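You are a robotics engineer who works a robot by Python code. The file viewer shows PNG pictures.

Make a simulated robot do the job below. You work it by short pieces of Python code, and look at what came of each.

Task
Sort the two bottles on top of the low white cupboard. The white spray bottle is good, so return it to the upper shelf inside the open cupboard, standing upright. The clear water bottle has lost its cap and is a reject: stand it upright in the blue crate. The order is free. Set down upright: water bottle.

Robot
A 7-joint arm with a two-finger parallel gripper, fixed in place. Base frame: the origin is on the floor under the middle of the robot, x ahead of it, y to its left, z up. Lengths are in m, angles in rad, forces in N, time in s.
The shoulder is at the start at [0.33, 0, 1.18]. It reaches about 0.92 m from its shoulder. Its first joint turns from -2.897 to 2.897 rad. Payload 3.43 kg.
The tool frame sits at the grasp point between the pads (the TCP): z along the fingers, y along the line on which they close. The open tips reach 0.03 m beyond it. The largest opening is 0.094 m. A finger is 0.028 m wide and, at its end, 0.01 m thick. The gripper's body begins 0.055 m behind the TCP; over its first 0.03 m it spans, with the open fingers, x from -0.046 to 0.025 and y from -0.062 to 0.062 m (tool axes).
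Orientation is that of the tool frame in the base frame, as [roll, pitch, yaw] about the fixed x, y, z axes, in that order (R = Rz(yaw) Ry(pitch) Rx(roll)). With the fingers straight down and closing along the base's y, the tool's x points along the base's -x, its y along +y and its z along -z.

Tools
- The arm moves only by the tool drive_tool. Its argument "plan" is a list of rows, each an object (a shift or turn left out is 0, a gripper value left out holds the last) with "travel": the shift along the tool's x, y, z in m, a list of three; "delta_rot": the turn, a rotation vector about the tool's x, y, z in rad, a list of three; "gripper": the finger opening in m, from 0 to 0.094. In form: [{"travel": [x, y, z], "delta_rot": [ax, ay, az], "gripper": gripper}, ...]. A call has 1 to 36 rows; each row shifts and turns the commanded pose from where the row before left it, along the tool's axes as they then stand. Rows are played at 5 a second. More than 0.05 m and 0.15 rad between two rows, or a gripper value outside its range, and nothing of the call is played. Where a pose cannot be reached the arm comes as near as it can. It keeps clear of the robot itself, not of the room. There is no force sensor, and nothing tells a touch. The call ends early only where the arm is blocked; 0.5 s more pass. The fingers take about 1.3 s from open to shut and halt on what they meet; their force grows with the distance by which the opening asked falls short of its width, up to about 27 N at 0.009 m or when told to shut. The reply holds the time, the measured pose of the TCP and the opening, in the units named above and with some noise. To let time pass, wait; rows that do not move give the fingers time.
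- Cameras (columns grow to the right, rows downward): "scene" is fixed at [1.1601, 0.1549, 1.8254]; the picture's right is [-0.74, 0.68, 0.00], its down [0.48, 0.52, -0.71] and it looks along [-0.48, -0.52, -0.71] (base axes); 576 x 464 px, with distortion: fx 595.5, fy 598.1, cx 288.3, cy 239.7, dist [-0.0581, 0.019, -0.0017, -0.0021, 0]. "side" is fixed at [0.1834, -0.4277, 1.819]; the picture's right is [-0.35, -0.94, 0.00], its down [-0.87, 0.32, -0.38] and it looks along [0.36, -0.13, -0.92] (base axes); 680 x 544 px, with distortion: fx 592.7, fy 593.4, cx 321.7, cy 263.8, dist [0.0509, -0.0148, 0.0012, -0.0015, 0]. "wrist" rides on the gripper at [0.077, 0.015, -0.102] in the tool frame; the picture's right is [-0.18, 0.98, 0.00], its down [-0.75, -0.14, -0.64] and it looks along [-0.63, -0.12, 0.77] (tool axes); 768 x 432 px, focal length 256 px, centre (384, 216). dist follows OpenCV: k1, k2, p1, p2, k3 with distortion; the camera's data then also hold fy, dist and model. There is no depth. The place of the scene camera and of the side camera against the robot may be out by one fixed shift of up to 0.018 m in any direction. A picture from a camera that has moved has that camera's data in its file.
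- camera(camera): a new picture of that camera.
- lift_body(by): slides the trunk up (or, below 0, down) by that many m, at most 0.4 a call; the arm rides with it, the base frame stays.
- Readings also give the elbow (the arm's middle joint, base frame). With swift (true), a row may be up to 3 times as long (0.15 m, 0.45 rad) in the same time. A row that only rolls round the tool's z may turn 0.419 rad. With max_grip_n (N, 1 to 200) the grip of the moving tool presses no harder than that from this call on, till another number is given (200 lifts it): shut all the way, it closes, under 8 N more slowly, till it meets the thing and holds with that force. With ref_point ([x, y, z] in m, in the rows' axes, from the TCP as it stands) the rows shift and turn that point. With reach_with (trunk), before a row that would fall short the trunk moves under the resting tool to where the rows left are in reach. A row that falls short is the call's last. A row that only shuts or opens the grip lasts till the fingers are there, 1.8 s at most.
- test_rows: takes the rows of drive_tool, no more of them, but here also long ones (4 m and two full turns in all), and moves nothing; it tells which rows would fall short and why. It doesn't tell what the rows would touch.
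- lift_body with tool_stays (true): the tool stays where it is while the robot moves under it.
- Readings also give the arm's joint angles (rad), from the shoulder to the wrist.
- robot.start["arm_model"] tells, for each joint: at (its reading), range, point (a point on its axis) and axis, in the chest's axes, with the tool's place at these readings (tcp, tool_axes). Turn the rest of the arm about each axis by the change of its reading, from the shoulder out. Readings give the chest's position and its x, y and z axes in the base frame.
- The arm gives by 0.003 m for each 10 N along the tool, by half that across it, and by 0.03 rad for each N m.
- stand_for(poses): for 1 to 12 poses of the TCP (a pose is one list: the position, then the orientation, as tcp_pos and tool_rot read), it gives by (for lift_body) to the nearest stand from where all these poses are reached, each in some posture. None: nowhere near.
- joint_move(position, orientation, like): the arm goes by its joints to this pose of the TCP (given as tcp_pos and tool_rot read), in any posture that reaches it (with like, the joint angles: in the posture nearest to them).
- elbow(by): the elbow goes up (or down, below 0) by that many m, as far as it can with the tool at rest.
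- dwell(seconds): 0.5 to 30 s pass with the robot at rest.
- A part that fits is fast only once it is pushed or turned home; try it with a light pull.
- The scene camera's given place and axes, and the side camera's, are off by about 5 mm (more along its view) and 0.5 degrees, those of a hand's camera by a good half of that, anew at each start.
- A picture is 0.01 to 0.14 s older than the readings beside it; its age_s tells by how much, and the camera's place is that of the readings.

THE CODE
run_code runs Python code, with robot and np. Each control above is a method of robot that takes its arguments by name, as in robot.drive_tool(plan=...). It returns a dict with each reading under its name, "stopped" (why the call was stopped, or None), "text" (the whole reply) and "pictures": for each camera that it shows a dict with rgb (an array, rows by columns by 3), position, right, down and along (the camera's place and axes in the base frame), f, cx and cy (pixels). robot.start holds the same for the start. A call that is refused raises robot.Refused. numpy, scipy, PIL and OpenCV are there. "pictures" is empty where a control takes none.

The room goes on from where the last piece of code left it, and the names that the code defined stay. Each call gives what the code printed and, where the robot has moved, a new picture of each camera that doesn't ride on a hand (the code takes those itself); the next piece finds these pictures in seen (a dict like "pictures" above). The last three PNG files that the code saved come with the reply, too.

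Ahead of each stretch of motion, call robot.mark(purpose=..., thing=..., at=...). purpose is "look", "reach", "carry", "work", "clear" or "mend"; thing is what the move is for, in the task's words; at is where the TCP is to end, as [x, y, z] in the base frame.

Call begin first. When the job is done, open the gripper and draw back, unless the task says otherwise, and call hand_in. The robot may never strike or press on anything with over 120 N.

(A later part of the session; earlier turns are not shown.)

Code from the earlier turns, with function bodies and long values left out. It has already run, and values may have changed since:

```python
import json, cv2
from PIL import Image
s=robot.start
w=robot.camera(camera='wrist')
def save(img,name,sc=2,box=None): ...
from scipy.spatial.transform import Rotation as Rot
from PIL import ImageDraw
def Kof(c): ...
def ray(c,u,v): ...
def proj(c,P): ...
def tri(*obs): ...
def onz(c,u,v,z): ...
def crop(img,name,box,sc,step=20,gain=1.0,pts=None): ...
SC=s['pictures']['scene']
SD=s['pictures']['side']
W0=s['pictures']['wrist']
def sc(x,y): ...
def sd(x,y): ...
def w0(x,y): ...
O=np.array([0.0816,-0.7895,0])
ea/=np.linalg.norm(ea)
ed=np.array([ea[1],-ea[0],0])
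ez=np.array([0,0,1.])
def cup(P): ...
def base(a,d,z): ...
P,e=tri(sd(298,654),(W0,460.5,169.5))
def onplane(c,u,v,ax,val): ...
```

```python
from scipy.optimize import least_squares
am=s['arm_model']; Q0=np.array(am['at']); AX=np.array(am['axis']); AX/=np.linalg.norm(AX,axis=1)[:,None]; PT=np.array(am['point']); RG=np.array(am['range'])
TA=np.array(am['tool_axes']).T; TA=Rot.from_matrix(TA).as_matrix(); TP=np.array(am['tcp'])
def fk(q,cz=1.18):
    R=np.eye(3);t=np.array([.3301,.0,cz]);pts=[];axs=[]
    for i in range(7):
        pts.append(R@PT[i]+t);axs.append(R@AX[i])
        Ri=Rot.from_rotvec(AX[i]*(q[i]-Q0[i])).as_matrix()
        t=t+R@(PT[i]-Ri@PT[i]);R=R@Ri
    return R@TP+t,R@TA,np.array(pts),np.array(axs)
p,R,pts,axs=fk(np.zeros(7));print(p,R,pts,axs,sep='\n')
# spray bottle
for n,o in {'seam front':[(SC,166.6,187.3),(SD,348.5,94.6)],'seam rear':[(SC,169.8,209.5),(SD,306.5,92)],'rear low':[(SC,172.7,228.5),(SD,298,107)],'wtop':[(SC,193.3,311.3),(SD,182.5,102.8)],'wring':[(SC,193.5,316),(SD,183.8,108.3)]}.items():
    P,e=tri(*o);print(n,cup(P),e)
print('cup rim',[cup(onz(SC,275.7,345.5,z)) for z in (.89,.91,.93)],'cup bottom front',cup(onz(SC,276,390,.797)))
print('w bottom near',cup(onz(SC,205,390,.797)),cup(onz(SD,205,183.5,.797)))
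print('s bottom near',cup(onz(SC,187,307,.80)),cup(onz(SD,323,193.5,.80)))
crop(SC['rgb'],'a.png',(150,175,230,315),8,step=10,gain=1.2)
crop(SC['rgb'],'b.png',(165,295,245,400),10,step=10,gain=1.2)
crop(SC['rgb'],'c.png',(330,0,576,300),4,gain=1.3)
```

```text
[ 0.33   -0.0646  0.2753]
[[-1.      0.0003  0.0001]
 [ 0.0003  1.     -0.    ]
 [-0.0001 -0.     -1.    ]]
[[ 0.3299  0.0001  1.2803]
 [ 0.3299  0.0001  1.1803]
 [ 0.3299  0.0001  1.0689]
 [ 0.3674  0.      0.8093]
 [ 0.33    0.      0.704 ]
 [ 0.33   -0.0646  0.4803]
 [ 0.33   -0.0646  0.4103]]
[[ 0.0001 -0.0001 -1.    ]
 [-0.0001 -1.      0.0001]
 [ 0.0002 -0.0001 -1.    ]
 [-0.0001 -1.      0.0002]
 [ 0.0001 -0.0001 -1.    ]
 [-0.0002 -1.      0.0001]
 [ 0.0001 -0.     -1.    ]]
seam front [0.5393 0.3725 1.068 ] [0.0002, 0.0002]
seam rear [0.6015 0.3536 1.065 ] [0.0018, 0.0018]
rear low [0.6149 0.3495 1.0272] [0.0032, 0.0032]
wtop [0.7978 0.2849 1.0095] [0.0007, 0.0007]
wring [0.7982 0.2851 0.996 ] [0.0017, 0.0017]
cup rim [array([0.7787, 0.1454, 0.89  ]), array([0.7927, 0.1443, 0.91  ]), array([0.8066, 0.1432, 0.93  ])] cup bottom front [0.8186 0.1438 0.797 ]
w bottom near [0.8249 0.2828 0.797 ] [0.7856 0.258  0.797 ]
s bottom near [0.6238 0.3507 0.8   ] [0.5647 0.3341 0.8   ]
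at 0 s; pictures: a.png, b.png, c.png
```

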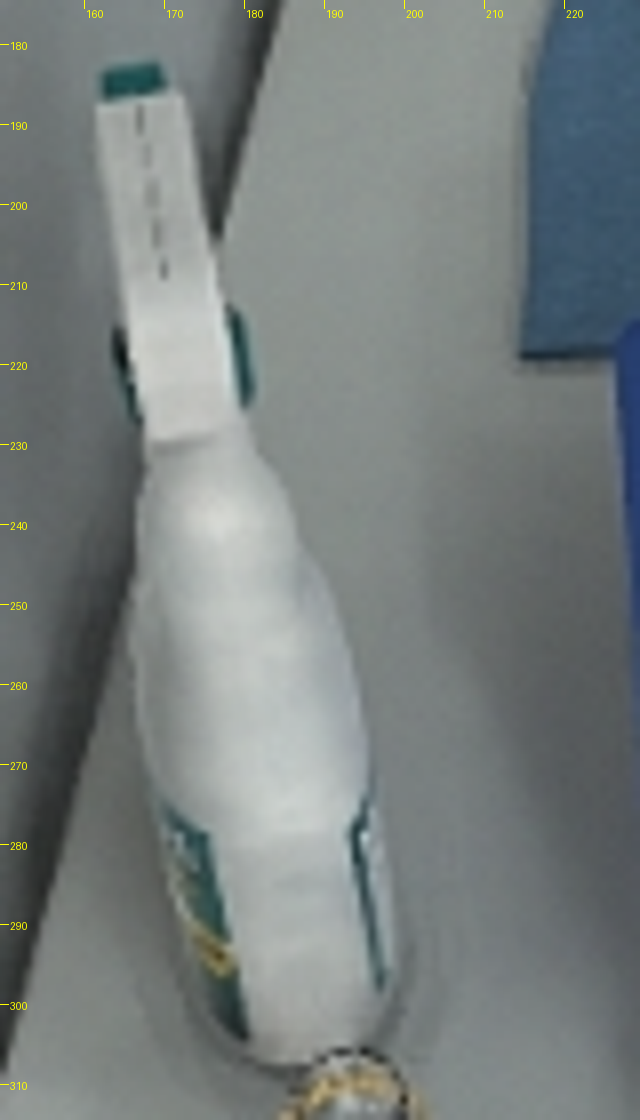

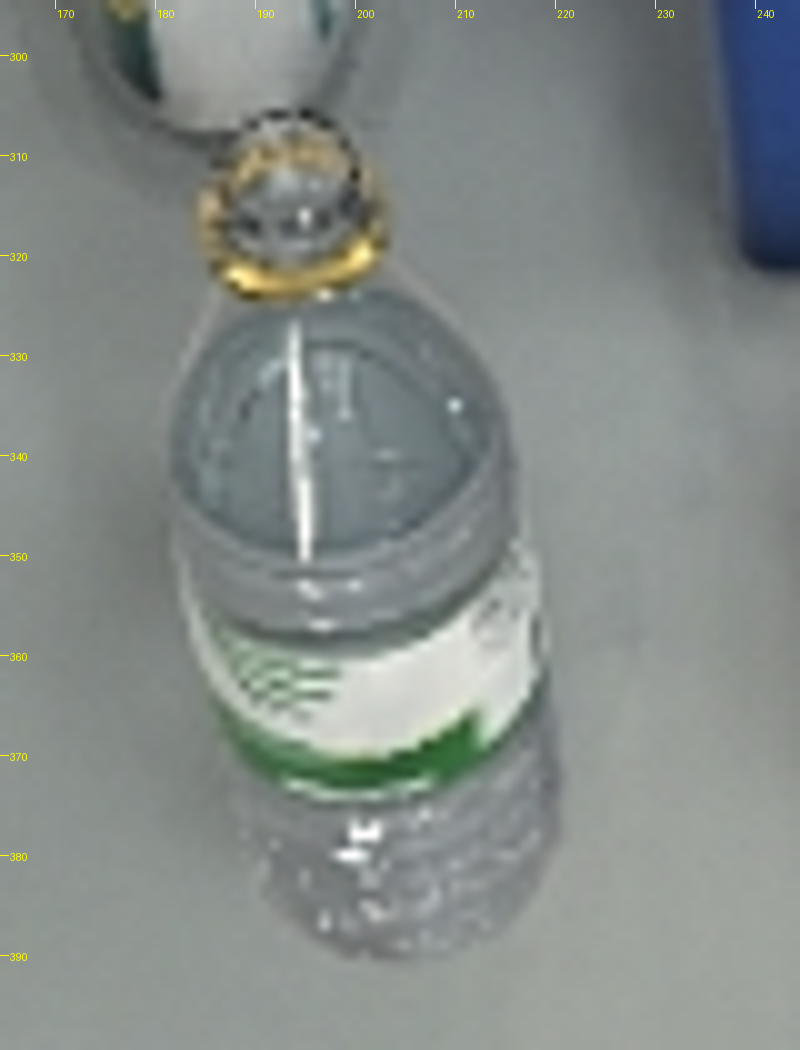

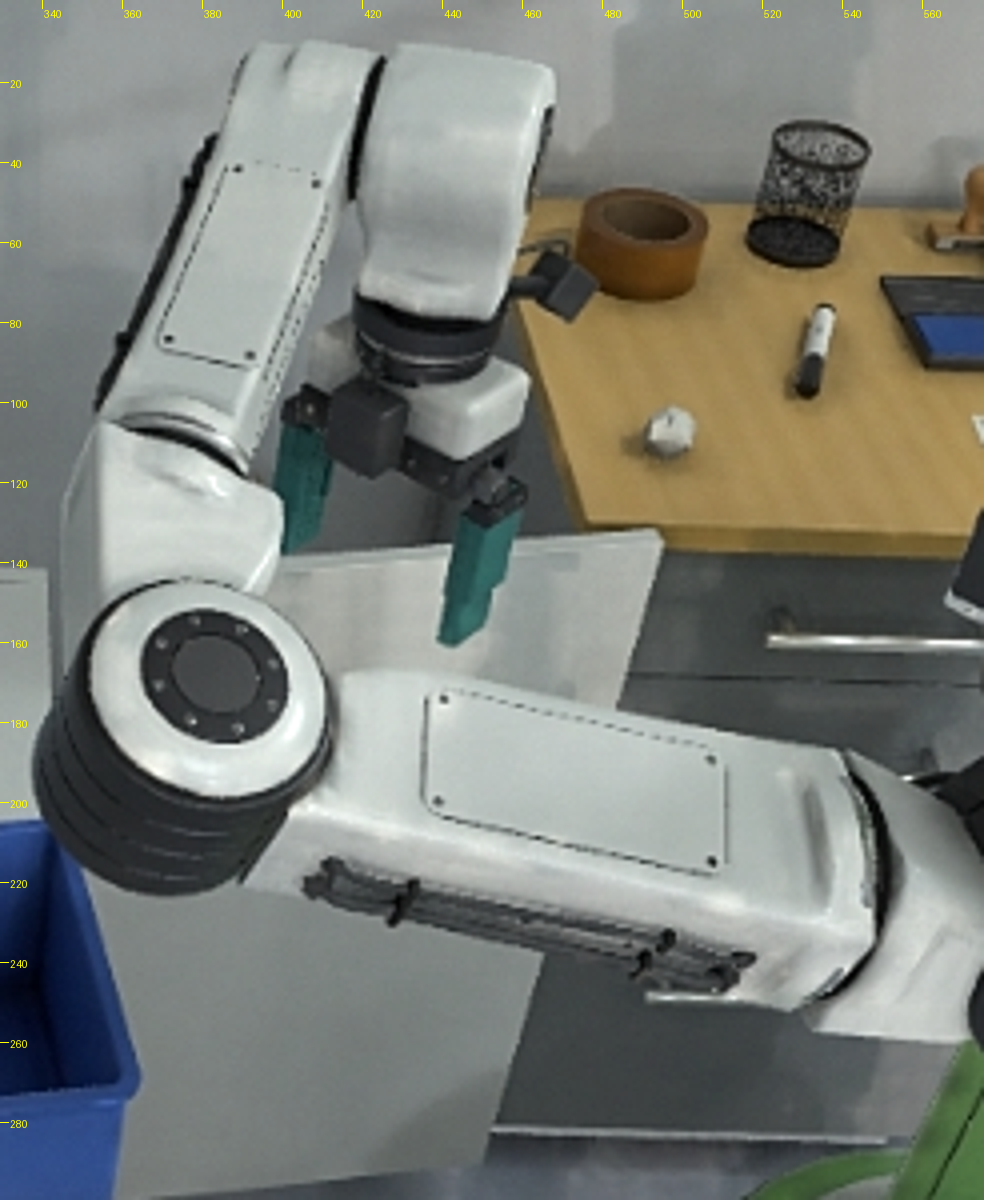

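```python
def Rt(head,tilt,roll=0):
    # head: degrees from +d toward +a (left); tilt down in degrees
    h=np.radians(head);t=np.radians(tilt)
    hv=ed*np.cos(h)+ea*np.sin(h)
    z=hv*np.cos(t)-ez*np.sin(t);x=hv*np.sin(t)+ez*np.cos(t)
    return np.stack([x,np.cross(z,x),z],1)@Rot.from_rotvec([0,0,np.radians(roll)]).as_matrix()
def jac(q,cz):
    p,R,pts,axs=fk(q,cz)
    return p,R,np.vstack([np.cross(axs,p-pts).T,axs.T]),pts
def ik(p,R,q,cz,it=60):
    q=np.array(q,float)
    for i in range(it):
        pp,RR,J,_=jac(q,cz)
        e=np.r_[p-pp,Rot.from_matrix(R@RR.T).as_rotvec()]
        if np.linalg.norm(e)<2e-4: break
        Wt=np.diag([1,1,1,.3,.3,.3]);J=Wt@J;e2=Wt@e
        dq=J.T@np.linalg.solve(J@J.T+1e-4*np.eye(6),e2)
        m=np.abs(dq).max()
        if m>.3:dq*=.3/m
        q=np.clip(q+dq,RG[:,0],RG[:,1])
    return q,np.linalg.norm(e)
rng=np.random.default_rng(0)
def allik(p,R,cz,n=60):
    out=[]
    for i in range(n):
        q,e=ik(p,R,rng.uniform(RG[:,0],RG[:,1]),cz)
        if e<1e-3: out.append(q)
    return out
KP={'W':(base(.798,.285,.925),Rt(0,35)),'C':(base(.55,.15,.93),Rt(-10,35)),'S':(base(.595,.356,.91),Rt(-73,20)),'P':(base(.42,.11,.56),Rt(-15,20))}
for k,(p,R) in KP.items():
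    for cz in ([1.18,1.05] if k!='P' else [1.05,.95]):
        so=allik(p,R,cz,40)
        so=[q for q in so if q[1]>0]
        print(k,cz,len(so))
        for q in sorted(so,key=lambda q:(q[5]>0,q[2]))[::2]:
            print('   ',np.round(q,2),'elbow',np.round(cup(fk(q,cz)[2][3]),2))
```

```text
W 1.18 18
    [ 1.37  1.69 -2.24  1.76  0.3  -0.89 -1.13] elbow [ 0.55 -0.06  1.2 ]
    [ 1.49  1.33 -1.87  1.76  0.26 -1.07 -1.62] elbow [ 0.53 -0.09  1.08]
    [ 0.39  0.54  0.19  1.64 -0.26 -1.22 -3.  ] elbow [ 0.81 -0.18  0.88]
    [ 0.05  0.69  0.73  1.62 -0.38 -1.15  3.  ] elbow [ 0.89 -0.18  0.91]
    [ 0.05  0.69  0.73  1.62 -0.38 -1.15  3.  ] elbow [ 0.89 -0.18  0.91]
    [-0.08  0.84  1.01  1.6  -0.46 -1.09  2.81] elbow [ 0.93 -0.17  0.95]
    [-0.16  1.26  1.49  1.57 -0.62 -0.89  2.33] elbow [ 1.   -0.15  1.07]
    [ 0.06  1.82  2.12  1.58 -0.61 -0.59  1.51] elbow [ 0.95 -0.09  1.25]
    [ 1.38  1.64 -1.88  1.58 -2.53  0.9   1.49] elbow [ 0.56 -0.06  1.19]
W 1.05 19
    [ 1.48  1.76 -1.91  1.89  0.58 -1.02 -1.47] elbow [ 0.53 -0.08  1.11]
    [ 1.46  1.26 -1.46  1.86  0.43 -1.35 -1.98] elbow [ 0.54 -0.08  0.94]
    [ 0.51  0.74  0.03  1.73 -0.22 -1.52 -3.  ] elbow [ 0.81 -0.12  0.8 ]
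    [ 0.51  0.74  0.03  1.73 -0.22 -1.52 -3.  ] elbow [ 0.81 -0.12  0.8 ]
    [ 0.17  0.86  0.53  1.69 -0.42 -1.44  3.  ] elbow [ 0.89 -0.13  0.83]
    [-0.01  1.03  0.86  1.66 -0.58 -1.32  2.78] elbow [ 0.95 -0.13  0.88]
    [ 1.46  1.34 -1.22  1.65 -2.52  1.29  0.87] elbow [ 0.54 -0.08  0.98]
    [ 1.37  1.09 -0.93  1.68 -2.7   1.42  0.62] elbow [ 0.57 -0.08  0.9 ]
    [-0.18  1.62  1.78  1.89  2.55  0.92 -1.36] elbow [ 1.02 -0.14  1.06]
    [-0.17  1.74  1.89  1.89  2.56  0.83 -1.5 ] elbow [ 1.01 -0.14  1.1 ]
C 1.18 11
    [ 1.99  1.8  -2.34  2.09 -0.03 -0.8  -1.03] elbow [ 0.4  -0.23  1.24]
    [ 2.24  0.9  -1.7   2.14  0.22 -1.17 -2.26] elbow [ 0.45 -0.31  0.95]
    [ 1.88  0.38 -1.01  2.12  0.14 -1.37 -2.87] elbow [ 0.61 -0.28  0.84]
    [ 0.15  0.8   1.25  2.05 -0.21 -1.45  2.39] elbow [ 0.87 -0.14  0.93]
    [ 0.76  2.12  2.48  1.98 -0.56 -0.94  0.74] elbow [ 0.72 -0.05  1.35]
    [ 2.2   0.76 -1.23  1.99 -2.64  1.21  0.37] elbow [ 0.48 -0.31  0.92]
C 1.05 17
    [ 2.06  2.14 -2.18  2.22  0.23 -0.67 -1.03] elbow [ 0.43 -0.26  1.23]
    [ 1.3   0.56 -0.33  2.2   0.15 -1.77 -3.  ] elbow [ 0.63 -0.18  0.76]
    [ 1.3   0.56 -0.33  2.2   0.15 -1.77 -3.  ] elbow [ 0.63 -0.18  0.76]
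    [ 0.23  1.22  1.17  2.06 -0.54 -1.61  2.17] elbow [ 0.89 -0.06  0.94]
    [ 0.21  1.74  1.55  2.02 -0.78 -1.29  1.7 ] elbow [ 0.9  -0.06  1.11]
    [ 0.34  2.16  1.91  2.01 -0.88 -0.97  1.32] elbow [ 0.84 -0.08  1.24]
    [ 2.17  1.6  -1.47  2.01 -2.27  1.02  1.  ] elbow [ 0.38 -0.28  1.06]
    [ 1.58  0.63 -0.31  2.09 -2.73  1.7  -0.01] elbow [ 0.56 -0.2   0.77]
    [ 0.2   1.26  1.56  2.25  2.76  1.6  -1.34] elbow [ 0.9  -0.07  0.94]
S 1.18 6
    [ 0.84  1.28 -2.15  0.34  0.77 -1.39 -1.15] elbow [ 0.75 -0.03  1.06]
    [ 0.8   1.13 -0.2   0.52  2.12  1.39  1.43] elbow [ 0.74 -0.03  1.06]
    [0.65 1.1  0.37 0.6  1.64 1.26 1.34] elbow [ 0.77 -0.04  1.04]
S 1.05 24
    [ 0.87  1.19 -0.78  0.54 -0.51 -1.57 -1.6 ] elbow [ 0.73 -0.03  0.94]
    [ 0.56  1.22  0.67  0.43 -1.83 -1.26 -1.69] elbow [ 0.79 -0.03  0.95]
    [ 0.46  1.31  1.29  0.5  -2.43 -1.12 -1.64] elbow [ 0.82 -0.03  0.96]
    [ 0.4   1.41  1.69  0.6  -2.86 -1.02 -1.54] elbow [ 0.84 -0.03  0.99]
    [ 0.47  1.73  2.57  0.89  2.31 -0.96 -1.11] elbow [ 0.83 -0.02  1.08]
    [ 0.86  1.73 -2.57  0.43 -1.83  1.38  1.72] elbow [ 0.73 -0.01  1.08]
    [ 0.86  1.73 -2.57  0.43 -1.83  1.38  1.72] elbow [ 0.73 -0.01  1.08]
    [ 0.89  1.71 -2.4   0.44 -1.99  1.41  1.72] elbow [ 0.72 -0.01  1.07]
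    [ 1.03  1.54 -1.51  0.6  -2.86  1.63  1.58] elbow [ 0.68 -0.01  1.04]
    [0.38 1.32 1.07 0.94 1.09 1.04 1.05] elbow [ 0.85 -0.04  0.98]
    [0.36 1.42 1.28 0.89 0.84 0.96 1.14] elbow [ 0.85 -0.03  1.  ]
    [0.39 1.58 1.65 0.77 0.34 0.93 1.36] elbow [ 0.84 -0.03  1.05]
P 1.05 20
    [ 2.07  1.22 -2.57  1.23 -1.03 -0.76 -0.35] elbow [ 0.42 -0.27  0.89]
    [ 2.57  0.24 -1.49  1.5   0.37 -0.3   3.  ] elbow [ 0.64 -0.37  0.69]
    [ 2.5   0.19 -1.35  1.52  0.47 -0.36  2.84] elbow [ 0.65 -0.36  0.69]
    [ 1.47  0.08 -0.12  1.55  0.63 -0.51  2.48] elbow [ 0.69 -0.33  0.68]
    [ 0.35  0.36  1.41  1.56  0.67 -0.81  2.  ] elbow [ 0.76 -0.24  0.71]
    [ 1.14  1.36  2.57  1.39 -0.16 -1.32  0.58] elbow [ 0.59 -0.06  0.94]
    [ 2.47  0.8  -1.81  1.48  2.86  0.27  1.15] elbow [ 0.47 -0.38  0.79]
    [ 2.56  0.39 -1.53  1.21 -1.42  0.11 -1.35] elbow [ 0.59 -0.37  0.71]
    [ 1.68  0.12 -0.16  1.21 -1.84  0.46 -1.42] elbow [ 0.67 -0.33  0.69]
    [ 0.53  0.24  1.3   1.23 -2.04  0.68 -1.57] elbow [ 0.72 -0.28  0.69]
P 0.95 14
    [ 2.14  1.45 -2.54  1.57 -0.84 -0.78 -0.52] elbow [ 0.38 -0.28  0.87]
    [ 2.66  0.34 -1.62  1.77  0.21 -0.53 -3.  ] elbow [ 0.61 -0.38  0.6 ]
    [ 2.54  0.19 -1.36  1.8   0.33 -0.62  3.  ] elbow [ 0.65 -0.36  0.59]
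    [ 1.12  1.63  2.57  1.67 -0.28 -1.37  0.58] elbow [ 0.59 -0.04  0.94]
    [ 1.12  1.63  2.57  1.67 -0.28 -1.37  0.58] elbow [ 0.59 -0.04  0.94]
    [ 2.38  1.2  -1.99  1.79  2.86  0.57  1.58] elbow [ 0.39 -0.36  0.8 ]
    [ 1.38  0.11  0.25  1.57 -2.28  0.72 -0.96] elbow [ 0.68 -0.33  0.59]
at 0 s; pictures: none, as the robot has not moved
```

```python
sA=np.array([0.5393,0.3725]);sB=np.array([0.6015,0.3536]);su=(sB-sA)/np.linalg.norm(sB-sA);sn=np.array([-su[1],su[0]])
def onmid(c,u,v,off=0):
    o,r=ray(c,u,v);oc=cup(o);rc=np.array([r@ea,r@ed,r[2]])
    t=((sA-oc[:2])@sn+off)/(rc[:2]@sn);P=oc+t*rc
    return np.round([(P[:2]-sA)@su,P[2]],4)
def bp(x,y): return (SD,150+x/6-.5,70+y/6-.5)
for n,xy in dict(collarL=(979,280),collarR=(1097,280),neckL=(990,335),neckR=(1085,340),shL=(900,425),shR=(1180,450),wideL=(864,505),wideR=(1212,525),botL=(874,680),botR=(1200,705),rear=(888,245),trig=(1185,340),noz=(1260,190)).items(): print(n,onmid(*bp(*xy)))
print('label top/bot',onmid(*bp(1030,615),-.027),onmid(*bp(1030,733),-.027))
# thickness from scene
for uv in [(166.3,255),(195.5,268),(169,275),(198.5,297),(173,292)]:
    o,r=ray(SC,*uv);oc=cup(o);rc=np.array([r@ea,r@ed,r[2]]);t=(0.045-(oc[:2]-sA)@su)/(rc[:2]@su);P=oc+t*rc;print(uv,'lat',(P[:2]-sA)@sn,'z',P[2])
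# water bottle radius
def axdist(c,u,v,ad):
    o,r=ray(c,u,v);oc=cup(o);rc=np.array([r@ea,r@ed,r[2]]);t=((ad-oc[:2])@rc[:2])/(rc[:2]@rc[:2]);P=oc+t*rc;return np.round([np.linalg.norm(P[:2]-ad),P[2]],4)
wad=np.array([.798,.285])
for o in [(SC,181.5,341),(SC,216,339),(SC,183,356),(SC,218.5,353),(SC,220.7,372),(SC,184.3,316),(SC,202.7,315),bp(152,385),bp(372,360),bp(183,490),bp(405,470),bp(428,580)]: print(o[1:],axdist(*o,wad))
def armpts(q,cz):
    p,R,pts,axs=fk(q,cz);return dict(elbow=cup(pts[3]),fore=cup(pts[5]-.0646*axs[5]),wrist=cup(pts[5]))
def simpath(q,cz,poses,sub=3):
    out=[];p0,R0=fk(q,cz)[:2]
    for p,R in poses:
        rv=Rot.from_matrix(R0.T@R).as_rotvec();n=max(sub,int(np.linalg.norm(p-p0)/.01),int(np.linalg.norm(rv)/.03))
        for i in range(1,n+1):
            q,e=ik(p0+(p-p0)*i/n,R0@Rot.from_rotvec(rv*i/n).as_matrix(),q,cz,10)
        p0,R0=p,R;out.append((q.copy(),e))
    return out
def show(out,cz):
    for q,e in out: print(np.round(q,2),round(e,4),{k:np.round(v,2).tolist() for k,v in armpts(q,cz).items()})
def back(p,R,l): return p-R[:,2]*l
Wp,WR=base(.798,.285,.93),Rt(-55,35);Cp,CR=base(.53,.14,.935),Rt(-70,35);Sp,SR=base(.597,.355,.91),Rt(-73,22)
path=[(back(Wp,WR,.13)+[0,0,.03],WR),(Wp,WR),(Wp+[0,0,.17],WR),(Cp+[0,0,.165],CR),(Cp,CR),(back(Cp,CR,.12),CR),(back(Sp,SR,.11)+[0,0,.03],SR),(Sp,SR),(Sp+[0,0,.16],SR)]
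for cz in (1.18,1.12): show(simpath(Q0,cz,path),cz);print()
def rows_from(p0,R0,poses):
    rows=[]
    for x in poses:
        p,R=x[:2]
        r={'travel':(R0.T@(p-p0)).tolist(),'delta_rot':Rot.from_matrix(R0.T@R).as_rotvec().tolist()}
        if len(x)>2 and x[2] is not None:r['gripper']=float(x[2])
        rows.append(r);p0,R0=p,R
    return rows
p0=np.array(s['tcp_pos']);R0=Rot.from_euler('xyz',s['tool_rot']).as_matrix()
t=robot.test_rows(plan=rows_from(p0,R0,path));print({k:v for k,v in t.items()})
```

```text
collarL [0.0572 1.0026]
collarR [0.0244 1.0087]
neckL [0.0544 0.9778]
neckR [0.0274 0.9807]
shL [0.0819 0.9281]
shR [-0.0014  0.9324]
wideL [0.0947 0.8827]
wideR [-0.0127  0.8948]
botL [0.0961 0.7766]
botR [-0.0137  0.7864]
rear [0.0822 1.0134]
trig [-0.0008  0.9862]
noz [-0.0178  1.0549]
label top/bot [0.0394 0.8751] [0.0394 0.8021]
(166.3, 255) lat 0.02586343646117074 z 0.9276304215669656
(195.5, 268) lat -0.029173551281610092 z 0.8727033672009459
(169, 275) lat 0.02899680000133856 z 0.8661493661210662
(198.5, 297) lat -0.025244990786518817 z 0.7760857140492998
(173, 292) lat 0.028220544637581287 z 0.8093338728842279
(181.5, 341) [0.0308 0.9352]
(216, 339) [0.0312 0.9202]
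(183, 356) [0.034 0.889]
(218.5, 353) [0.032  0.8748]
(220.7, 372) [0.0308 0.8092]
(184.3, 316) [0.017 1.003]
(202.7, 315) [0.0144 0.9957]
(174.83333333333334, 133.66666666666669) [0.0306 0.9383]
(211.5, 129.5) [0.0329 0.9204]
(180.0, 151.16666666666669) [0.0336 0.8853]
(217.0, 147.83333333333331) [0.0331 0.8618]
(220.83333333333331, 166.16666666666669) [0.0302 0.7982]
[-0.21  1.08  0.91  1.18 -1.65 -1.39 -2.13] 0.0 {'elbow': [1.0, -0.18, 1.03], 'fore': [1.07, 0.14, 1.11], 'wrist': [1.02, 0.13, 1.15]}
[-0.01  0.98  0.95  0.99 -1.59 -1.18 -2.01] 0.0 {'elbow': [0.94, -0.14, 0.99], 'fore': [0.98, 0.19, 1.0], 'wrist': [0.94, 0.19, 1.05]}
[ 0.    1.23  0.89  1.07 -1.65 -1.31 -2.27] 0.0001 {'elbow': [0.97, -0.11, 1.08], 'fore': [0.98, 0.21, 1.18], 'wrist': [0.94, 0.19, 1.22]}
[ 0.15  1.14  1.04  1.7  -1.49 -1.21 -2.78] 0.0001 {'elbow': [0.91, -0.09, 1.04], 'fore': [0.72, 0.13, 1.2], 'wrist': [0.69, 0.08, 1.22]}
[ 0.05  0.85  1.22  1.64 -1.36 -1.07 -2.52] 0.0002 {'elbow': [0.9, -0.15, 0.94], 'fore': [0.73, 0.12, 1.02], 'wrist': [0.69, 0.08, 1.05]}
[-0.16  0.9   1.16  1.82 -1.49 -1.24 -2.53] 0.0 {'elbow': [0.96, -0.18, 0.96], 'fore': [0.82, 0.09, 1.09], 'wrist': [0.78, 0.05, 1.12]}
[ 0.33  1.13  0.88  0.55 -1.96 -1.31 -1.61] 0.0001 {'elbow': [0.86, -0.06, 1.04], 'fore': [0.9, 0.26, 1.0], 'wrist': [0.88, 0.27, 1.06]}
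[ 0.7   1.21  1.41  0.03 -2.69 -1.25 -1.28] 0.0132 {'elbow': [0.73, -0.03, 1.06], 'fore': [0.78, 0.27, 0.94], 'wrist': [0.76, 0.29, 1.0]}
[ 0.4   1.42  1.55  0.59 -2.67 -1.06 -1.66] 0.0001 {'elbow': [0.84, -0.03, 1.13], 'fore': [0.8, 0.3, 1.09], 'wrist': [0.78, 0.3, 1.15]}

[-0.19  1.17  0.85  1.18 -1.67 -1.44 -2.21] 0.0 {'elbow': [1.01, -0.16, 1.0], 'fore': [1.07, 0.14, 1.11], 'wrist': [1.02, 0.13, 1.15]}
[-0.01  1.05  0.92  1.05 -1.58 -1.24 -2.12] 0.0 {'elbow': [0.95, -0.13, 0.96], 'fore': [0.98, 0.2, 1.0], 'wrist': [0.94, 0.19, 1.05]}
[ 0.03  1.33  0.84  1.03 -1.66 -1.37 -2.32] 0.0002 {'elbow': [0.96, -0.1, 1.06], 'fore': [0.98, 0.21, 1.18], 'wrist': [0.94, 0.19, 1.22]}
[ 0.19  1.25  0.96  1.67 -1.55 -1.26 -2.84] 0.0001 {'elbow': [0.91, -0.07, 1.02], 'fore': [0.72, 0.14, 1.2], 'wrist': [0.69, 0.08, 1.22]}
[ 0.09  0.94  1.15  1.69 -1.39 -1.13 -2.63] 0.0002 {'elbow': [0.91, -0.12, 0.92], 'fore': [0.72, 0.13, 1.03], 'wrist': [0.69, 0.08, 1.05]}
[-0.1   1.01  1.07  1.83 -1.55 -1.29 -2.64] 0.0 {'elbow': [0.96, -0.15, 0.94], 'fore': [0.82, 0.1, 1.1], 'wrist': [0.78, 0.05, 1.12]}
[ 0.31  1.19  0.84  0.63 -1.93 -1.34 -1.74] 0.0 {'elbow': [0.87, -0.06, 1.01], 'fore': [0.9, 0.27, 1.0], 'wrist': [0.88, 0.27, 1.06]}
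[ 0.58  1.2   0.82  0.29 -1.99 -1.23 -1.52] 0.0001 {'elbow': [0.78, -0.03, 1.01], 'fore': [0.8, 0.29, 0.93], 'wrist': [0.78, 0.3, 0.99]}
[ 0.51  1.37  0.84  0.49 -1.94 -1.27 -1.85] 0.0001 {'elbow': [0.81, -0.02, 1.07], 'fore': [0.81, 0.31, 1.09], 'wrist': [0.78, 0.3, 1.15]}

{'stopped': None, 'text': 'would fall short: row 8 (row 8: the arm is stretched; short by 0.017 m and 0.0 rad; another posture of the arm reaches the last pose; with reach_with the robot looks for a place from which the rows are in reach)', 'would fall short': 'row 8 (row 8: the arm is stretched; short by 0.017 m and 0.0 rad; another posture of the arm reaches the last pose; with reach_with the robot looks for a place from which the rows are in reach)', 'pictures': {}}
at 0 s; pictures: scene, side
```

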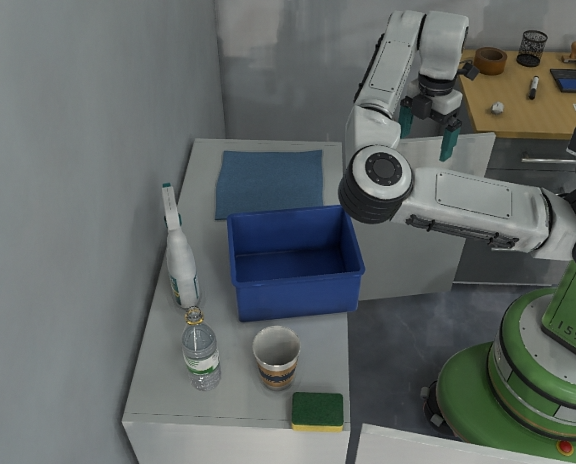

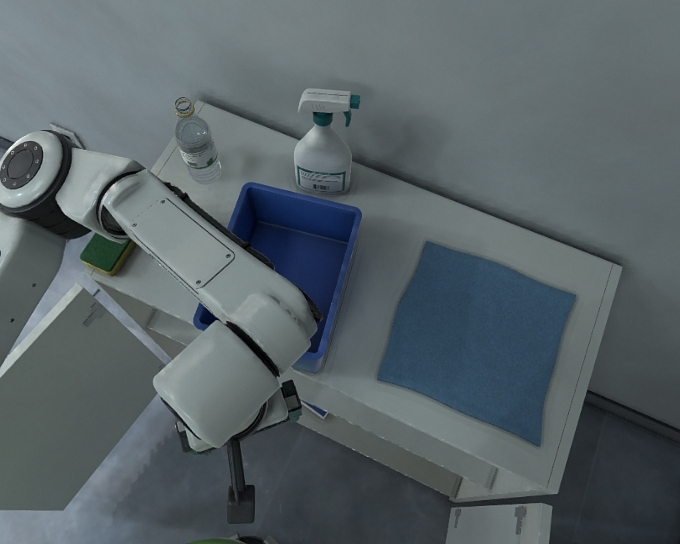

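```python
def lin(qa,qb,cz,n=10):
    pa=fk(qa,cz)[0];pb=fk(qb,cz)[0];u=(pb-pa)/np.linalg.norm(pb-pa)
    for t in np.linspace(0,1,n+1):
        q=qa+(qb-qa)*t;p,R,_,_=fk(q,cz);dv=(p-pa)-np.clip((p-pa)@u,0,np.linalg.norm(pb-pa))*u
        print(' ',round(t,1),np.round(cup(p),2),'dev',round(np.linalg.norm(dv),2),'tiltx',np.round([R[2,0],R[2,1],R[2,2]],2),{k:np.round(v,2).tolist() for k,v in armpts(q,cz).items()})
for hd,seed in [(-55,[-.2,1.6,1.7,1.4,.9,1.0,1.3]),(-40,[-.2,1.6,1.9,1.4,.9,.7,1.3]),(0,[0.06,1.82,2.12,1.58,-0.61,-0.59,1.51])]:
    WR=Rt(hd,35);pre=back(Wp,WR,.13)+[0,0,.05]
    q,e=ik(pre,WR,seed,1.18,200);print(hd,q,e);lin(Q0,q,1.18)
    path=[(Wp,WR),(Wp+[0,0,.17],WR),(Cp+[0,0,.165],CR),(Cp,CR),(back(Cp,CR,.12),CR),(back(Sp,SR,.11)+[0,0,.03],SR),(Sp,SR),(Sp+[0,0,.16],SR)]
    show(simpath(q,1.18,path),1.18)
```

```text
, -0.02, 1.25], 'fore': [0.45, -0.04, 1.34], 'wrist': [0.46, -0.1, 1.32]}
  0.2 [0.39 0.03 1.13] dev 0.17 tiltx [-0.23 -0.56 -0.79] {'elbow': [0.81, -0.02, 1.24], 'fore': [0.49, 0.01, 1.32], 'wrist': [0.48, -0.05, 1.3]}
  0.3 [0.41 0.13 1.16] dev 0.23 tiltx [-0.61 -0.56 -0.56] {'elbow': [0.85, -0.03, 1.24], 'fore': [0.53, 0.05, 1.31], 'wrist': [0.52, -0.0, 1.27]}
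  0.4 [0.45 0.2  1.18] dev 0.27 tiltx [-0.92 -0.24 -0.31] {'elbow': [0.88, -0.05, 1.24], 'fore': [0.58, 0.08, 1.3], 'wrist': [0.57, 0.05, 1.25]}
  0.5 [0.5  0.25 1.21] dev 0.29 tiltx [-0.96  0.28 -0.09] {'elbow': [0.92, -0.07, 1.24], 'fore': [0.64, 0.11, 1.28], 'wrist': [0.62, 0.09, 1.23]}
  0.6 [0.56 0.28 1.22] dev 0.28 tiltx [-0.64  0.77  0.05] {'elbow': [0.95, -0.09, 1.24], 'fore': [0.7, 0.13, 1.27], 'wrist': [0.69, 0.12, 1.21]}
  0.7 [0.62 0.28 1.2 ] dev 0.25 tiltx [-0.07  1.    0.05] {'elbow': [0.98, -0.11, 1.23], 'fore': [0.77, 0.14, 1.26], 'wrist': [0.77, 0.14, 1.19]}
  0.8 [0.69 0.28 1.17] dev 0.19 tiltx [ 0.51  0.86 -0.07] {'elbow': [1.01, -0.14, 1.23], 'fore': [0.84, 0.14, 1.24], 'wrist': [0.85, 0.15, 1.18]}
  0.9 [0.78 0.26 1.11] dev 0.11 tiltx [ 0.85  0.44 -0.3 ] {'elbow': [1.04, -0.17, 1.23], 'fore': [0.91, 0.13, 1.23], 'wrist': [0.94, 0.15, 1.18]}
  1.0 [0.89 0.22 1.05] dev 0.0 tiltx [ 0.82 -0.   -0.57] {'elbow': [1.06, -0.21, 1.23], 'fore': [0.98, 0.11, 1.21], 'wrist': [1.02, 0.13, 1.17]}
[-0.13  1.52  1.77  1.39  0.84  0.6   0.93] 0.0 {'elbow': [1.0, -0.13, 1.16], 'fore': [0.89, 0.17, 1.09], 'wrist': [0.94, 0.19, 1.05]}
[-0.17  1.79  1.64  1.45  0.74  0.73  0.77] 0.0001 {'elbow': [1.01, -0.14, 1.26], 'fore': [0.89, 0.17, 1.25], 'wrist': [0.94, 0.19, 1.22]}
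[0.07 2.15 1.84 2.05 0.72 0.16 0.45] 0.0002 {'elbow': [0.91, -0.12, 1.37], 'fore': [0.65, 0.03, 1.24], 'wrist': [0.69, 0.08, 1.22]}
[ 0.26  1.94  2.2   2.    0.8  -0.12  0.6 ] 0.0 {'elbow': [0.88, -0.06, 1.29], 'fore': [0.65, 0.04, 1.08], 'wrist': [0.69, 0.08, 1.05]}
[-0.14  1.96  1.94  2.18  0.87  0.11  0.6 ] 0.0 {'elbow': [0.99, -0.15, 1.31], 'fore': [0.74, 0.01, 1.15], 'wrist': [0.78, 0.05, 1.12]}
[0.16 1.35 1.35 0.97 0.79 1.04 1.26] 0.0 {'elbow': [0.92, -0.07, 1.11], 'fore': [0.85, 0.26, 1.11], 'wrist': [0.88, 0.27, 1.06]}
[0.52 1.28 1.22 0.53 0.84 1.06 1.44] 0.0001 {'elbow': [0.79, -0.03, 1.09], 'fore': [0.75, 0.3, 1.05], 'wrist': [0.78, 0.3, 0.99]}
[0.34 1.5  1.34 0.91 0.79 0.96 1.09] 0.0001 {'elbow': [0.86, -0.03, 1.16], 'fore': [0.75, 0.28, 1.2], 'wrist': [0.78, 0.3, 1.15]}
-40 [-0.4163  1.9821  1.8805  1.8494  0.6465  0.2749  0.6743] 2.107545264124709e-06
  0.0 [ 0.44 -0.15  1.14] dev 0.0 tiltx [-0. -0. -1.] {'elbow': [0.73, -0.02, 1.25], 'fore': [0.42, -0.09, 1.35], 'wrist': [0.44, -0.15, 1.35]}
  0.1 [ 0.42 -0.07  1.12] dev 0.08 tiltx [-0.07 -0.27 -0.96] {'elbow': [0.77, -0.02, 1.26], 'fore': [0.45, -0.05, 1.33], 'wrist': [0.46, -0.11, 1.32]}
  0.2 [0.42 0.02 1.12] dev 0.14 tiltx [-0.31 -0.44 -0.84] {'elbow': [0.81, -0.03, 1.26], 'fore': [0.48, -0.02, 1.32], 'wrist': [0.48, -0.07, 1.29]}
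  0.3 [0.44 0.1  1.12] dev 0.19 tiltx [-0.63 -0.4  -0.66] {'elbow': [0.85, -0.04, 1.27], 'fore': [0.52, 0.02, 1.3], 'wrist': [0.52, -0.03, 1.26]}
  0.4 [0.48 0.17 1.14] dev 0.23 tiltx [-0.88 -0.1  -0.46] {'elbow': [0.88, -0.06, 1.28], 'fore': [0.57, 0.04, 1.29], 'wrist': [0.56, 0.01, 1.23]}
  0.5 [0.53 0.22 1.16] dev 0.24 tiltx [-0.9   0.35 -0.27] {'elbow': [0.92, -0.08, 1.28], 'fore': [0.62, 0.07, 1.27], 'wrist': [0.62, 0.04, 1.21]}
  0.6 [0.58 0.25 1.16] dev 0.23 tiltx [-0.61  0.78 -0.15] {'elbow': [0.95, -0.1, 1.29], 'fore': [0.67, 0.08, 1.26], 'wrist': [0.68, 0.07, 1.19]}
  0.7 [0.64 0.26 1.16] dev 0.21 tiltx [-0.09  0.99 -0.12] {'elbow': [0.98, -0.13, 1.3], 'fore': [0.73, 0.09, 1.24], 'wrist': [0.75, 0.09, 1.18]}
  0.8 [0.7  0.26 1.13] dev 0.16 tiltx [ 0.46  0.87 -0.19] {'elbow': [1.0, -0.16, 1.3], 'fore': [0.79, 0.09, 1.23], 'wrist': [0.83, 0.1, 1.17]}
  0.9 [0.78 0.24 1.1 ] dev 0.09 tiltx [ 0.8   0.47 -0.36] {'elbow': [1.02, -0.19, 1.31], 'fore': [0.86, 0.08, 1.22], 'wrist': [0.9, 0.09, 1.17]}
  1.0 [0.87 0.2  1.05] dev 0.0 tiltx [ 0.82 -0.   -0.57] {'elbow': [1.04, -0.23, 1.32], 'fore': [0.92, 0.06, 1.21], 'wrist': [0.97, 0.07, 1.17]}
[-0.07  1.77  2.09  1.58  0.72  0.12  0.67] 0.0 {'elbow': [0.99, -0.12, 1.23], 'fore': [0.85, 0.14, 1.08], 'wrist': [0.91, 0.16, 1.05]}
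[-0.14  2.04  1.92  1.63  0.62  0.31  0.55] 0.0001 {'elbow': [0.98, -0.15, 1.34], 'fore': [0.85, 0.14, 1.25], 'wrist': [0.91, 0.16, 1.22]}
[0.09 2.16 1.85 2.03 0.59 0.16 0.56] 0.0034 {'elbow': [0.91, -0.12, 1.38], 'fore': [0.65, 0.04, 1.24], 'wrist': [0.69, 0.08, 1.22]}
[ 0.25  1.92  2.17  1.99  0.69 -0.09  0.7 ] 0.0 {'elbow': [0.89, -0.06, 1.29], 'fore': [0.65, 0.04, 1.09], 'wrist': [0.69, 0.08, 1.05]}
[-0.13  1.98  1.94  2.17  0.74  0.12  0.72] 0.0 {'elbow': [0.99, -0.14, 1.31], 'fore': [0.74, 0.01, 1.16], 'wrist': [0.78, 0.05, 1.12]}
[0.16 1.38 1.39 0.96 0.74 1.02 1.28] 0.0 {'elbow': [0.92, -0.07, 1.12], 'fore': [0.85, 0.26, 1.12], 'wrist': [0.88, 0.27, 1.06]}
[0.52 1.3  1.25 0.51 0.8  1.06 1.45] 0.0001 {'elbow': [0.79, -0.03, 1.09], 'fore': [0.75, 0.3, 1.05], 'wrist': [0.78, 0.3, 0.99]}
[0.35 1.52 1.39 0.9  0.73 0.95 1.12] 0.0001 {'elbow': [0.86, -0.03, 1.17], 'fore': [0.75, 0.28, 1.2], 'wrist': [0.78, 0.3, 1.15]}
0 [-0.199   2.1642  1.9304  2.02   -0.7904 -0.6709  1.4602] 0.00017759558940569126
  0.0 [ 0.44 -0.15  1.14] dev 0.0 tiltx [-0. -0. -1.] {'elbow': [0.73, -0.02, 1.25], 'fore': [0.42, -0.09, 1.35], 'wrist': [0.44, -0.15, 1.35]}
  0.1 [ 0.44 -0.1   1.12] dev 0.03 tiltx [-0.07 -0.1  -0.99] {'elbow': [0.76, -0.02, 1.26], 'fore': [0.44, -0.06, 1.34], 'wrist': [0.46, -0.13, 1.33]}
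  0.2 [ 0.45 -0.06  1.11] dev 0.06 tiltx [-0.21 -0.13 -0.97] {'elbow': [0.79, -0.03, 1.28], 'fore': [0.46, -0.04, 1.32], 'wrist': [0.47, -0.1, 1.31]}
  0.3 [ 0.47 -0.01  1.09] dev 0.09 tiltx [-0.36 -0.05 -0.93] {'elbow': [0.82, -0.04, 1.29], 'fore': [0.49, -0.02, 1.31], 'wrist': [0.49, -0.08, 1.29]}
  0.4 [0.5  0.04 1.08] dev 0.1 tiltx [-0.45  0.14 -0.88] {'elbow': [0.85, -0.05, 1.3], 'fore': [0.52, 0.0, 1.29], 'wrist': [0.52, -0.06, 1.26]}
  0.5 [0.54 0.08 1.08] dev 0.11 tiltx [-0.42  0.39 -0.82] {'elbow': [0.88, -0.07, 1.32], 'fore': [0.56, 0.02, 1.28], 'wrist': [0.56, -0.03, 1.24]}
  0.6 [0.58 0.12 1.07] dev 0.11 tiltx [-0.23  0.61 -0.76] {'elbow': [0.9, -0.09, 1.33], 'fore': [0.6, 0.03, 1.27], 'wrist': [0.6, -0.01, 1.23]}
  0.7 [0.63 0.15 1.07] dev 0.09 tiltx [ 0.08  0.71 -0.7 ] {'elbow': [0.93, -0.11, 1.34], 'fore': [0.64, 0.05, 1.26], 'wrist': [0.64, 0.0, 1.21]}
  0.8 [0.68 0.17 1.06] dev 0.07 tiltx [ 0.43  0.64 -0.64] {'elbow': [0.95, -0.13, 1.35], 'fore': [0.69, 0.05, 1.24], 'wrist': [0.69, 0.01, 1.19]}
  0.9 [0.74 0.18 1.06] dev 0.04 tiltx [ 0.7   0.38 -0.6 ] {'elbow': [0.96, -0.15, 1.36], 'fore': [0.74, 0.05, 1.23], 'wrist': [0.74, 0.01, 1.18]}
  1.0 [0.8  0.18 1.05] dev 0.0 tiltx [ 0.82  0.   -0.57] {'elbow': [0.98, -0.18, 1.38], 'fore': [0.79, 0.05, 1.22], 'wrist': [0.8, 0.01, 1.17]}
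[ 0.05  1.82  2.1   1.58 -0.63 -0.59  1.53] 0.0 {'elbow': [0.95, -0.09, 1.25], 'fore': [0.8, 0.15, 1.1], 'wrist': [0.8, 0.12, 1.05]}
[-0.01  2.16  2.07  1.57 -1.24 -0.46  1.91] 0.0075 {'elbow': [0.94, -0.14, 1.37], 'fore': [0.82, 0.15, 1.27], 'wrist': [0.8, 0.12, 1.22]}
[ 0.1   1.24  1.17  1.7  -1.59 -1.08  3.  ] 0.4924 {'elbow': [0.93, -0.09, 1.08], 'fore': [0.72, 0.13, 1.2], 'wrist': [0.69, 0.08, 1.22]}
[-0.    1.09  1.51  1.64 -1.57 -0.79  3.  ] 0.7226 {'elbow': [0.94, -0.12, 1.01], 'fore': [0.73, 0.13, 1.02], 'wrist': [0.69, 0.08, 1.05]}
[-0.21  1.02  1.31  1.82 -1.59 -1.1   3.  ] 0.7396 {'elbow': [0.98, -0.18, 1.0], 'fore': [0.82, 0.09, 1.09], 'wrist': [0.78, 0.05, 1.12]}
[ 0.4   1.07  0.51  0.57 -1.62 -1.4   3.  ] 1.6354 {'elbow': [0.84, -0.06, 1.03], 'fore': [0.9, 0.26, 1.0], 'wrist': [0.88, 0.27, 1.06]}
[ 0.67  1.16  0.4   0.11 -1.65 -1.25  3.  ] 1.9322 {'elbow': [0.76, -0.03, 1.06], 'fore': [0.8, 0.27, 0.93], 'wrist': [0.78, 0.29, 0.99]}
[ 0.58  1.23  0.45  0.48 -1.57 -1.33  3.  ] 1.502 {'elbow': [0.79, -0.03, 1.09], 'fore': [0.81, 0.3, 1.09], 'wrist': [0.78, 0.3, 1.15]}
at 0 s; pictures: none, as the robot has not moved
```

```python
def boxd(P,c,h,ang=0):
    P=np.atleast_2d(P)-c
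    if ang:
        ca,sa=np.cos(ang),np.sin(ang);P=np.stack([P[:,0]*ca+P[:,1]*sa,-P[:,0]*sa+P[:,1]*ca,P[:,2]],1)
    q=np.abs(P)-h;return np.linalg.norm(np.maximum(q,0),axis=1)+np.minimum(q.max(1),0)
def cyld(P,c,r,z0,z1):
    P=np.atleast_2d(P);q=np.stack([np.linalg.norm(P[:,:2]-c,axis=1)-r,np.abs(P[:,2]-(z0+z1)/2)-(z1-z0)/2],1)
    return np.linalg.norm(np.maximum(q,0),axis=1)+np.minimum(q.max(1),0)
ZS=.45
cang=np.radians(-9.6);cc=np.array([.542,.122]);cx_=np.array([np.cos(cang),np.sin(cang)]);cy_=np.array([-np.sin(cang),np.cos(cang)])
OB={'top':lambda P:boxd(P,[.449,.215,.79],[.449,.215,.011]),'shelf':lambda P:boxd(P,[.449,.22,ZS-.01],[.449,.21,.01]),
 'sideL':lambda P:boxd(P,[.888,.215,.4],[.01,.215,.4]),'sideR':lambda P:boxd(P,[.009,.215,.4],[.01,.215,.4]),
 'doorL':lambda P:boxd(P,[.925,-.245,.45],[.012,.23,.35],np.radians(9.5)),'doorR':lambda P:boxd(P,[-.03,-.245,.45],[.012,.23,.35],np.radians(-9.5)),
 'wall':lambda P:.44-np.atleast_2d(P)[:,1],'cup':lambda P:cyld(P,[.792,.144],.042,.8,.912),'sponge':lambda P:boxd(P,[.86,.055,.815],[.03,.045,.018]),
 'crate':lambda P:np.min([boxd(P,[*(cc+sg*.098*cx_),.865],[.006,.136,.066],cang) for sg in(1,-1)]+[boxd(P,[*(cc+sg*.13*cy_),.865],[.104,.006,.066],cang) for sg in(1,-1)],0),
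 'spray':lambda P:np.minimum(boxd(P,[.578,.361,.87],[.055,.03,.07],np.radians(-17)),boxd(P,[.57,.363,1.0],[.05,.018,.07],np.radians(-17)))}
def cupv(P): P=np.atleast_2d(P)-O; return np.stack([P@ea,P@ed,P[:,2]],1)
def seg(a,b,n=8): return np.linspace(a,b,n)
def parts(q,cz,hold=None):
    p,R,pts,axs=fk(q,cz);fo=pts[5]-.0646*axs[5]
    T=lambda L:np.atleast_2d(L)@R.T+p
    D={'upper':(seg(pts[1],pts[3]),.06),'elbow':(seg(pts[3]-.03*axs[3],pts[3]+.03*axs[3],3),.065),'fore':(np.vstack([seg(pts[3],pts[4],3),seg(pts[4],fo)]),.052),
       'wrist':(np.vstack([seg(fo,pts[5]+.01*axs[5],4),T([[0,0,-.16]])]),.056),
       'hand':(T([[x,y,z] for x,y in[(.025,.062),(.025,-.062),(.025,0),(-.025,.062),(-.025,-.062),(-.046,.02),(-.046,-.02)] for z in(-.055,-.085,-.115)]),0.),
       'cam':(T([[.082,.015,-.108]]),.022),'fing':(T([[x,y,z] for x in(-.014,.014) for y in(-.058,.058) for z in(.03,0,-.03)]),0.)}
    if hold is not None: D['held']=(T(hold),0.)
    return D
def clear(q,cz,hold=None,skip=(),extra={},k=3):
    res=[]
    for n,(P,r) in parts(q,cz,hold).items():
        Pc=cupv(P)
        for o,f in {**OB,**extra}.items():
            if o in skip or (n,o) in skip: continue
            res.append((round(float(f(Pc).min()-r),3),n,o))
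    return sorted(res)[:k]
WR=Rt(-5,36);Wp=back(base(.798,.285,.917),WR,.007);pre=back(Wp,WR,.12)+[0,0,.04]
qpre,e=ik(pre,WR,[-.2,1.8,1.75,2.0,-.9,-.8,1.9],1.18,200);print(qpre,e)
wb={'water':lambda P:cyld(P,[.798,.285],.032,.8,1.01)}
for t in np.linspace(0,1,11):
    q=Q0+(qpre-Q0)*t;print(round(t,1),cup(fk(q)[0]),clear(q,1.18,extra=wb,k=2))
CR=Rt(0,36);Cc=cc+.025*cy_;Cp=back(base(*Cc,.922),CR,.007)
path=[(Wp,WR),(Wp+[0,0,.165],WR),(Cp+[0,0,.16],CR),(Cp,CR),(back(Cp,CR,.10)+[0,0,.05],CR)]
for q,e in simpath(qpre,1.18,path): print(np.round(q,2),round(e,4),np.round(armpts(q,1.18)['elbow'],2),clear(q,1.18))
print(Rot.from_matrix(WR).as_euler('xyz'),pre)
```

```text
[-0.3446  1.8443  1.7314  1.9656 -0.8732 -0.7314  1.9333] 0.00011631063876493894
0.0 [ 0.4429 -0.147   1.1436] [(0.209, 'fing', 'crate'), (0.24, 'elbow', 'crate')]
0.1 [ 0.4462 -0.1027  1.1248] [(0.184, 'fing', 'crate'), (0.256, 'elbow', 'crate')]
0.2 [ 0.4577 -0.0554  1.108 ] [(0.144, 'fing', 'crate'), (0.227, 'hand', 'crate')]
0.3 [ 0.4782 -0.0074  1.0933] [(0.124, 'fing', 'crate'), (0.201, 'hand', 'crate')]
0.4 [0.5074 0.0389 1.0807] [(0.113, 'fing', 'crate'), (0.188, 'hand', 'crate')]
0.5 [0.5447 0.0814 1.0701] [(0.1, 'fing', 'crate'), (0.158, 'hand', 'crate')]
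0.6 [0.5892 0.1181 1.0611] [(0.083, 'fing', 'crate'), (0.136, 'hand', 'crate')]
0.7 [0.6393 0.1475 1.0533] [(0.061, 'fing', 'crate'), (0.121, 'fing', 'cup')]
0.8 [0.6934 0.1685 1.0461] [(0.081, 'fing', 'crate'), (0.081, 'fing', 'cup')]
0.9 [0.7498 0.1803 1.0391] [(0.053, 'fing', 'water'), (0.077, 'fing', 'cup')]
1.0 [0.807  0.1826 1.0316] [(0.061, 'fing', 'water'), (0.094, 'fing', 'cup')]
[-0.1   1.61  1.87  1.56 -0.74 -0.6   2.  ] 0.0 [ 1.   -0.12  1.19] [(0.021, 'hand', 'cup'), (0.047, 'wrist', 'cup'), (0.069, 'fing', 'cup')]
[-0.14  1.93  1.8   1.57 -1.23 -0.59  2.22] 0.0 [ 0.99 -0.15  1.3 ] [(0.123, 'fing', 'wall'), (0.127, 'fing', 'spray'), (0.154, 'fing', 'crate')]
[ 0.33  2.    1.69  1.98 -0.96 -1.31  1.43] 0.0 [ 0.85 -0.06  1.33] [(0.13, 'fing', 'crate'), (0.158, 'fing', 'spray'), (0.162, 'hand', 'crate')]
[ 0.43  1.73  1.95  1.96 -0.6  -1.34  1.24] 0.0 [ 0.83 -0.03  1.23] [(0.021, 'hand', 'crate'), (0.028, 'fing', 'crate'), (0.035, 'wrist', 'crate')]
[ 0.38  1.93  1.73  2.23 -0.85 -1.52  1.19] 0.0 [ 0.84 -0.05  1.31] [(0.078, 'fing', 'crate'), (0.099, 'hand', 'crate'), (0.149, 'wrist', 'crate')]
[ 3.1416 -0.9425 -0.8741] [ 0.782  -0.349   1.0316]
at 0 s; pictures: none, as the robot has not moved
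```

```python
pre=back(Wp,WR,.125)+[0,0,.055]
qpre,e=ik(pre,WR,qpre,1.18,200);print(qpre,e)
robot.mark(purpose='reach',thing='water bottle',at=Wp.tolist())
r=robot.joint_move(position=pre.tolist(),orientation=Rot.from_matrix(WR).as_euler('xyz').tolist(),like=qpre.tolist())
print(r['text'])
def pose(r): return np.array(r['tcp_pos']),Rot.from_euler('xyz',r['tool_rot']).as_matrix()
W1=robot.camera(camera='wrist')['pictures']['wrist']
crop(W1['rgb'],'w1.png',(0,0,768,432),2,step=40,gain=1.4)
```

```text
[-0.3605  1.8851  1.7107  1.9749 -0.925  -0.724   1.9472] 1.1802298615747923e-05
time_s: 6.4
tcp_pos: [0.7797, -0.3458, 1.0487]
tool_rot: [-3.14, -0.942, -0.877]
opening: 0.0942
joint angles: [-0.361, 1.876, 1.707, 1.976, -0.918, -0.731, 1.951]
elbow: [0.678, 0.0909, 1.2863]
trunk travel left (down, up): [-0.375, 0.235]
chest position: [0.3297, -0.0005, 1.1814]
chest axes: [[1.0, 0.0, -0.0002], [0.0, 1.0, 0.0], [0.0002, 0.0, 1.0]]
at 6 s; pictures: scene, side, w1.png
```

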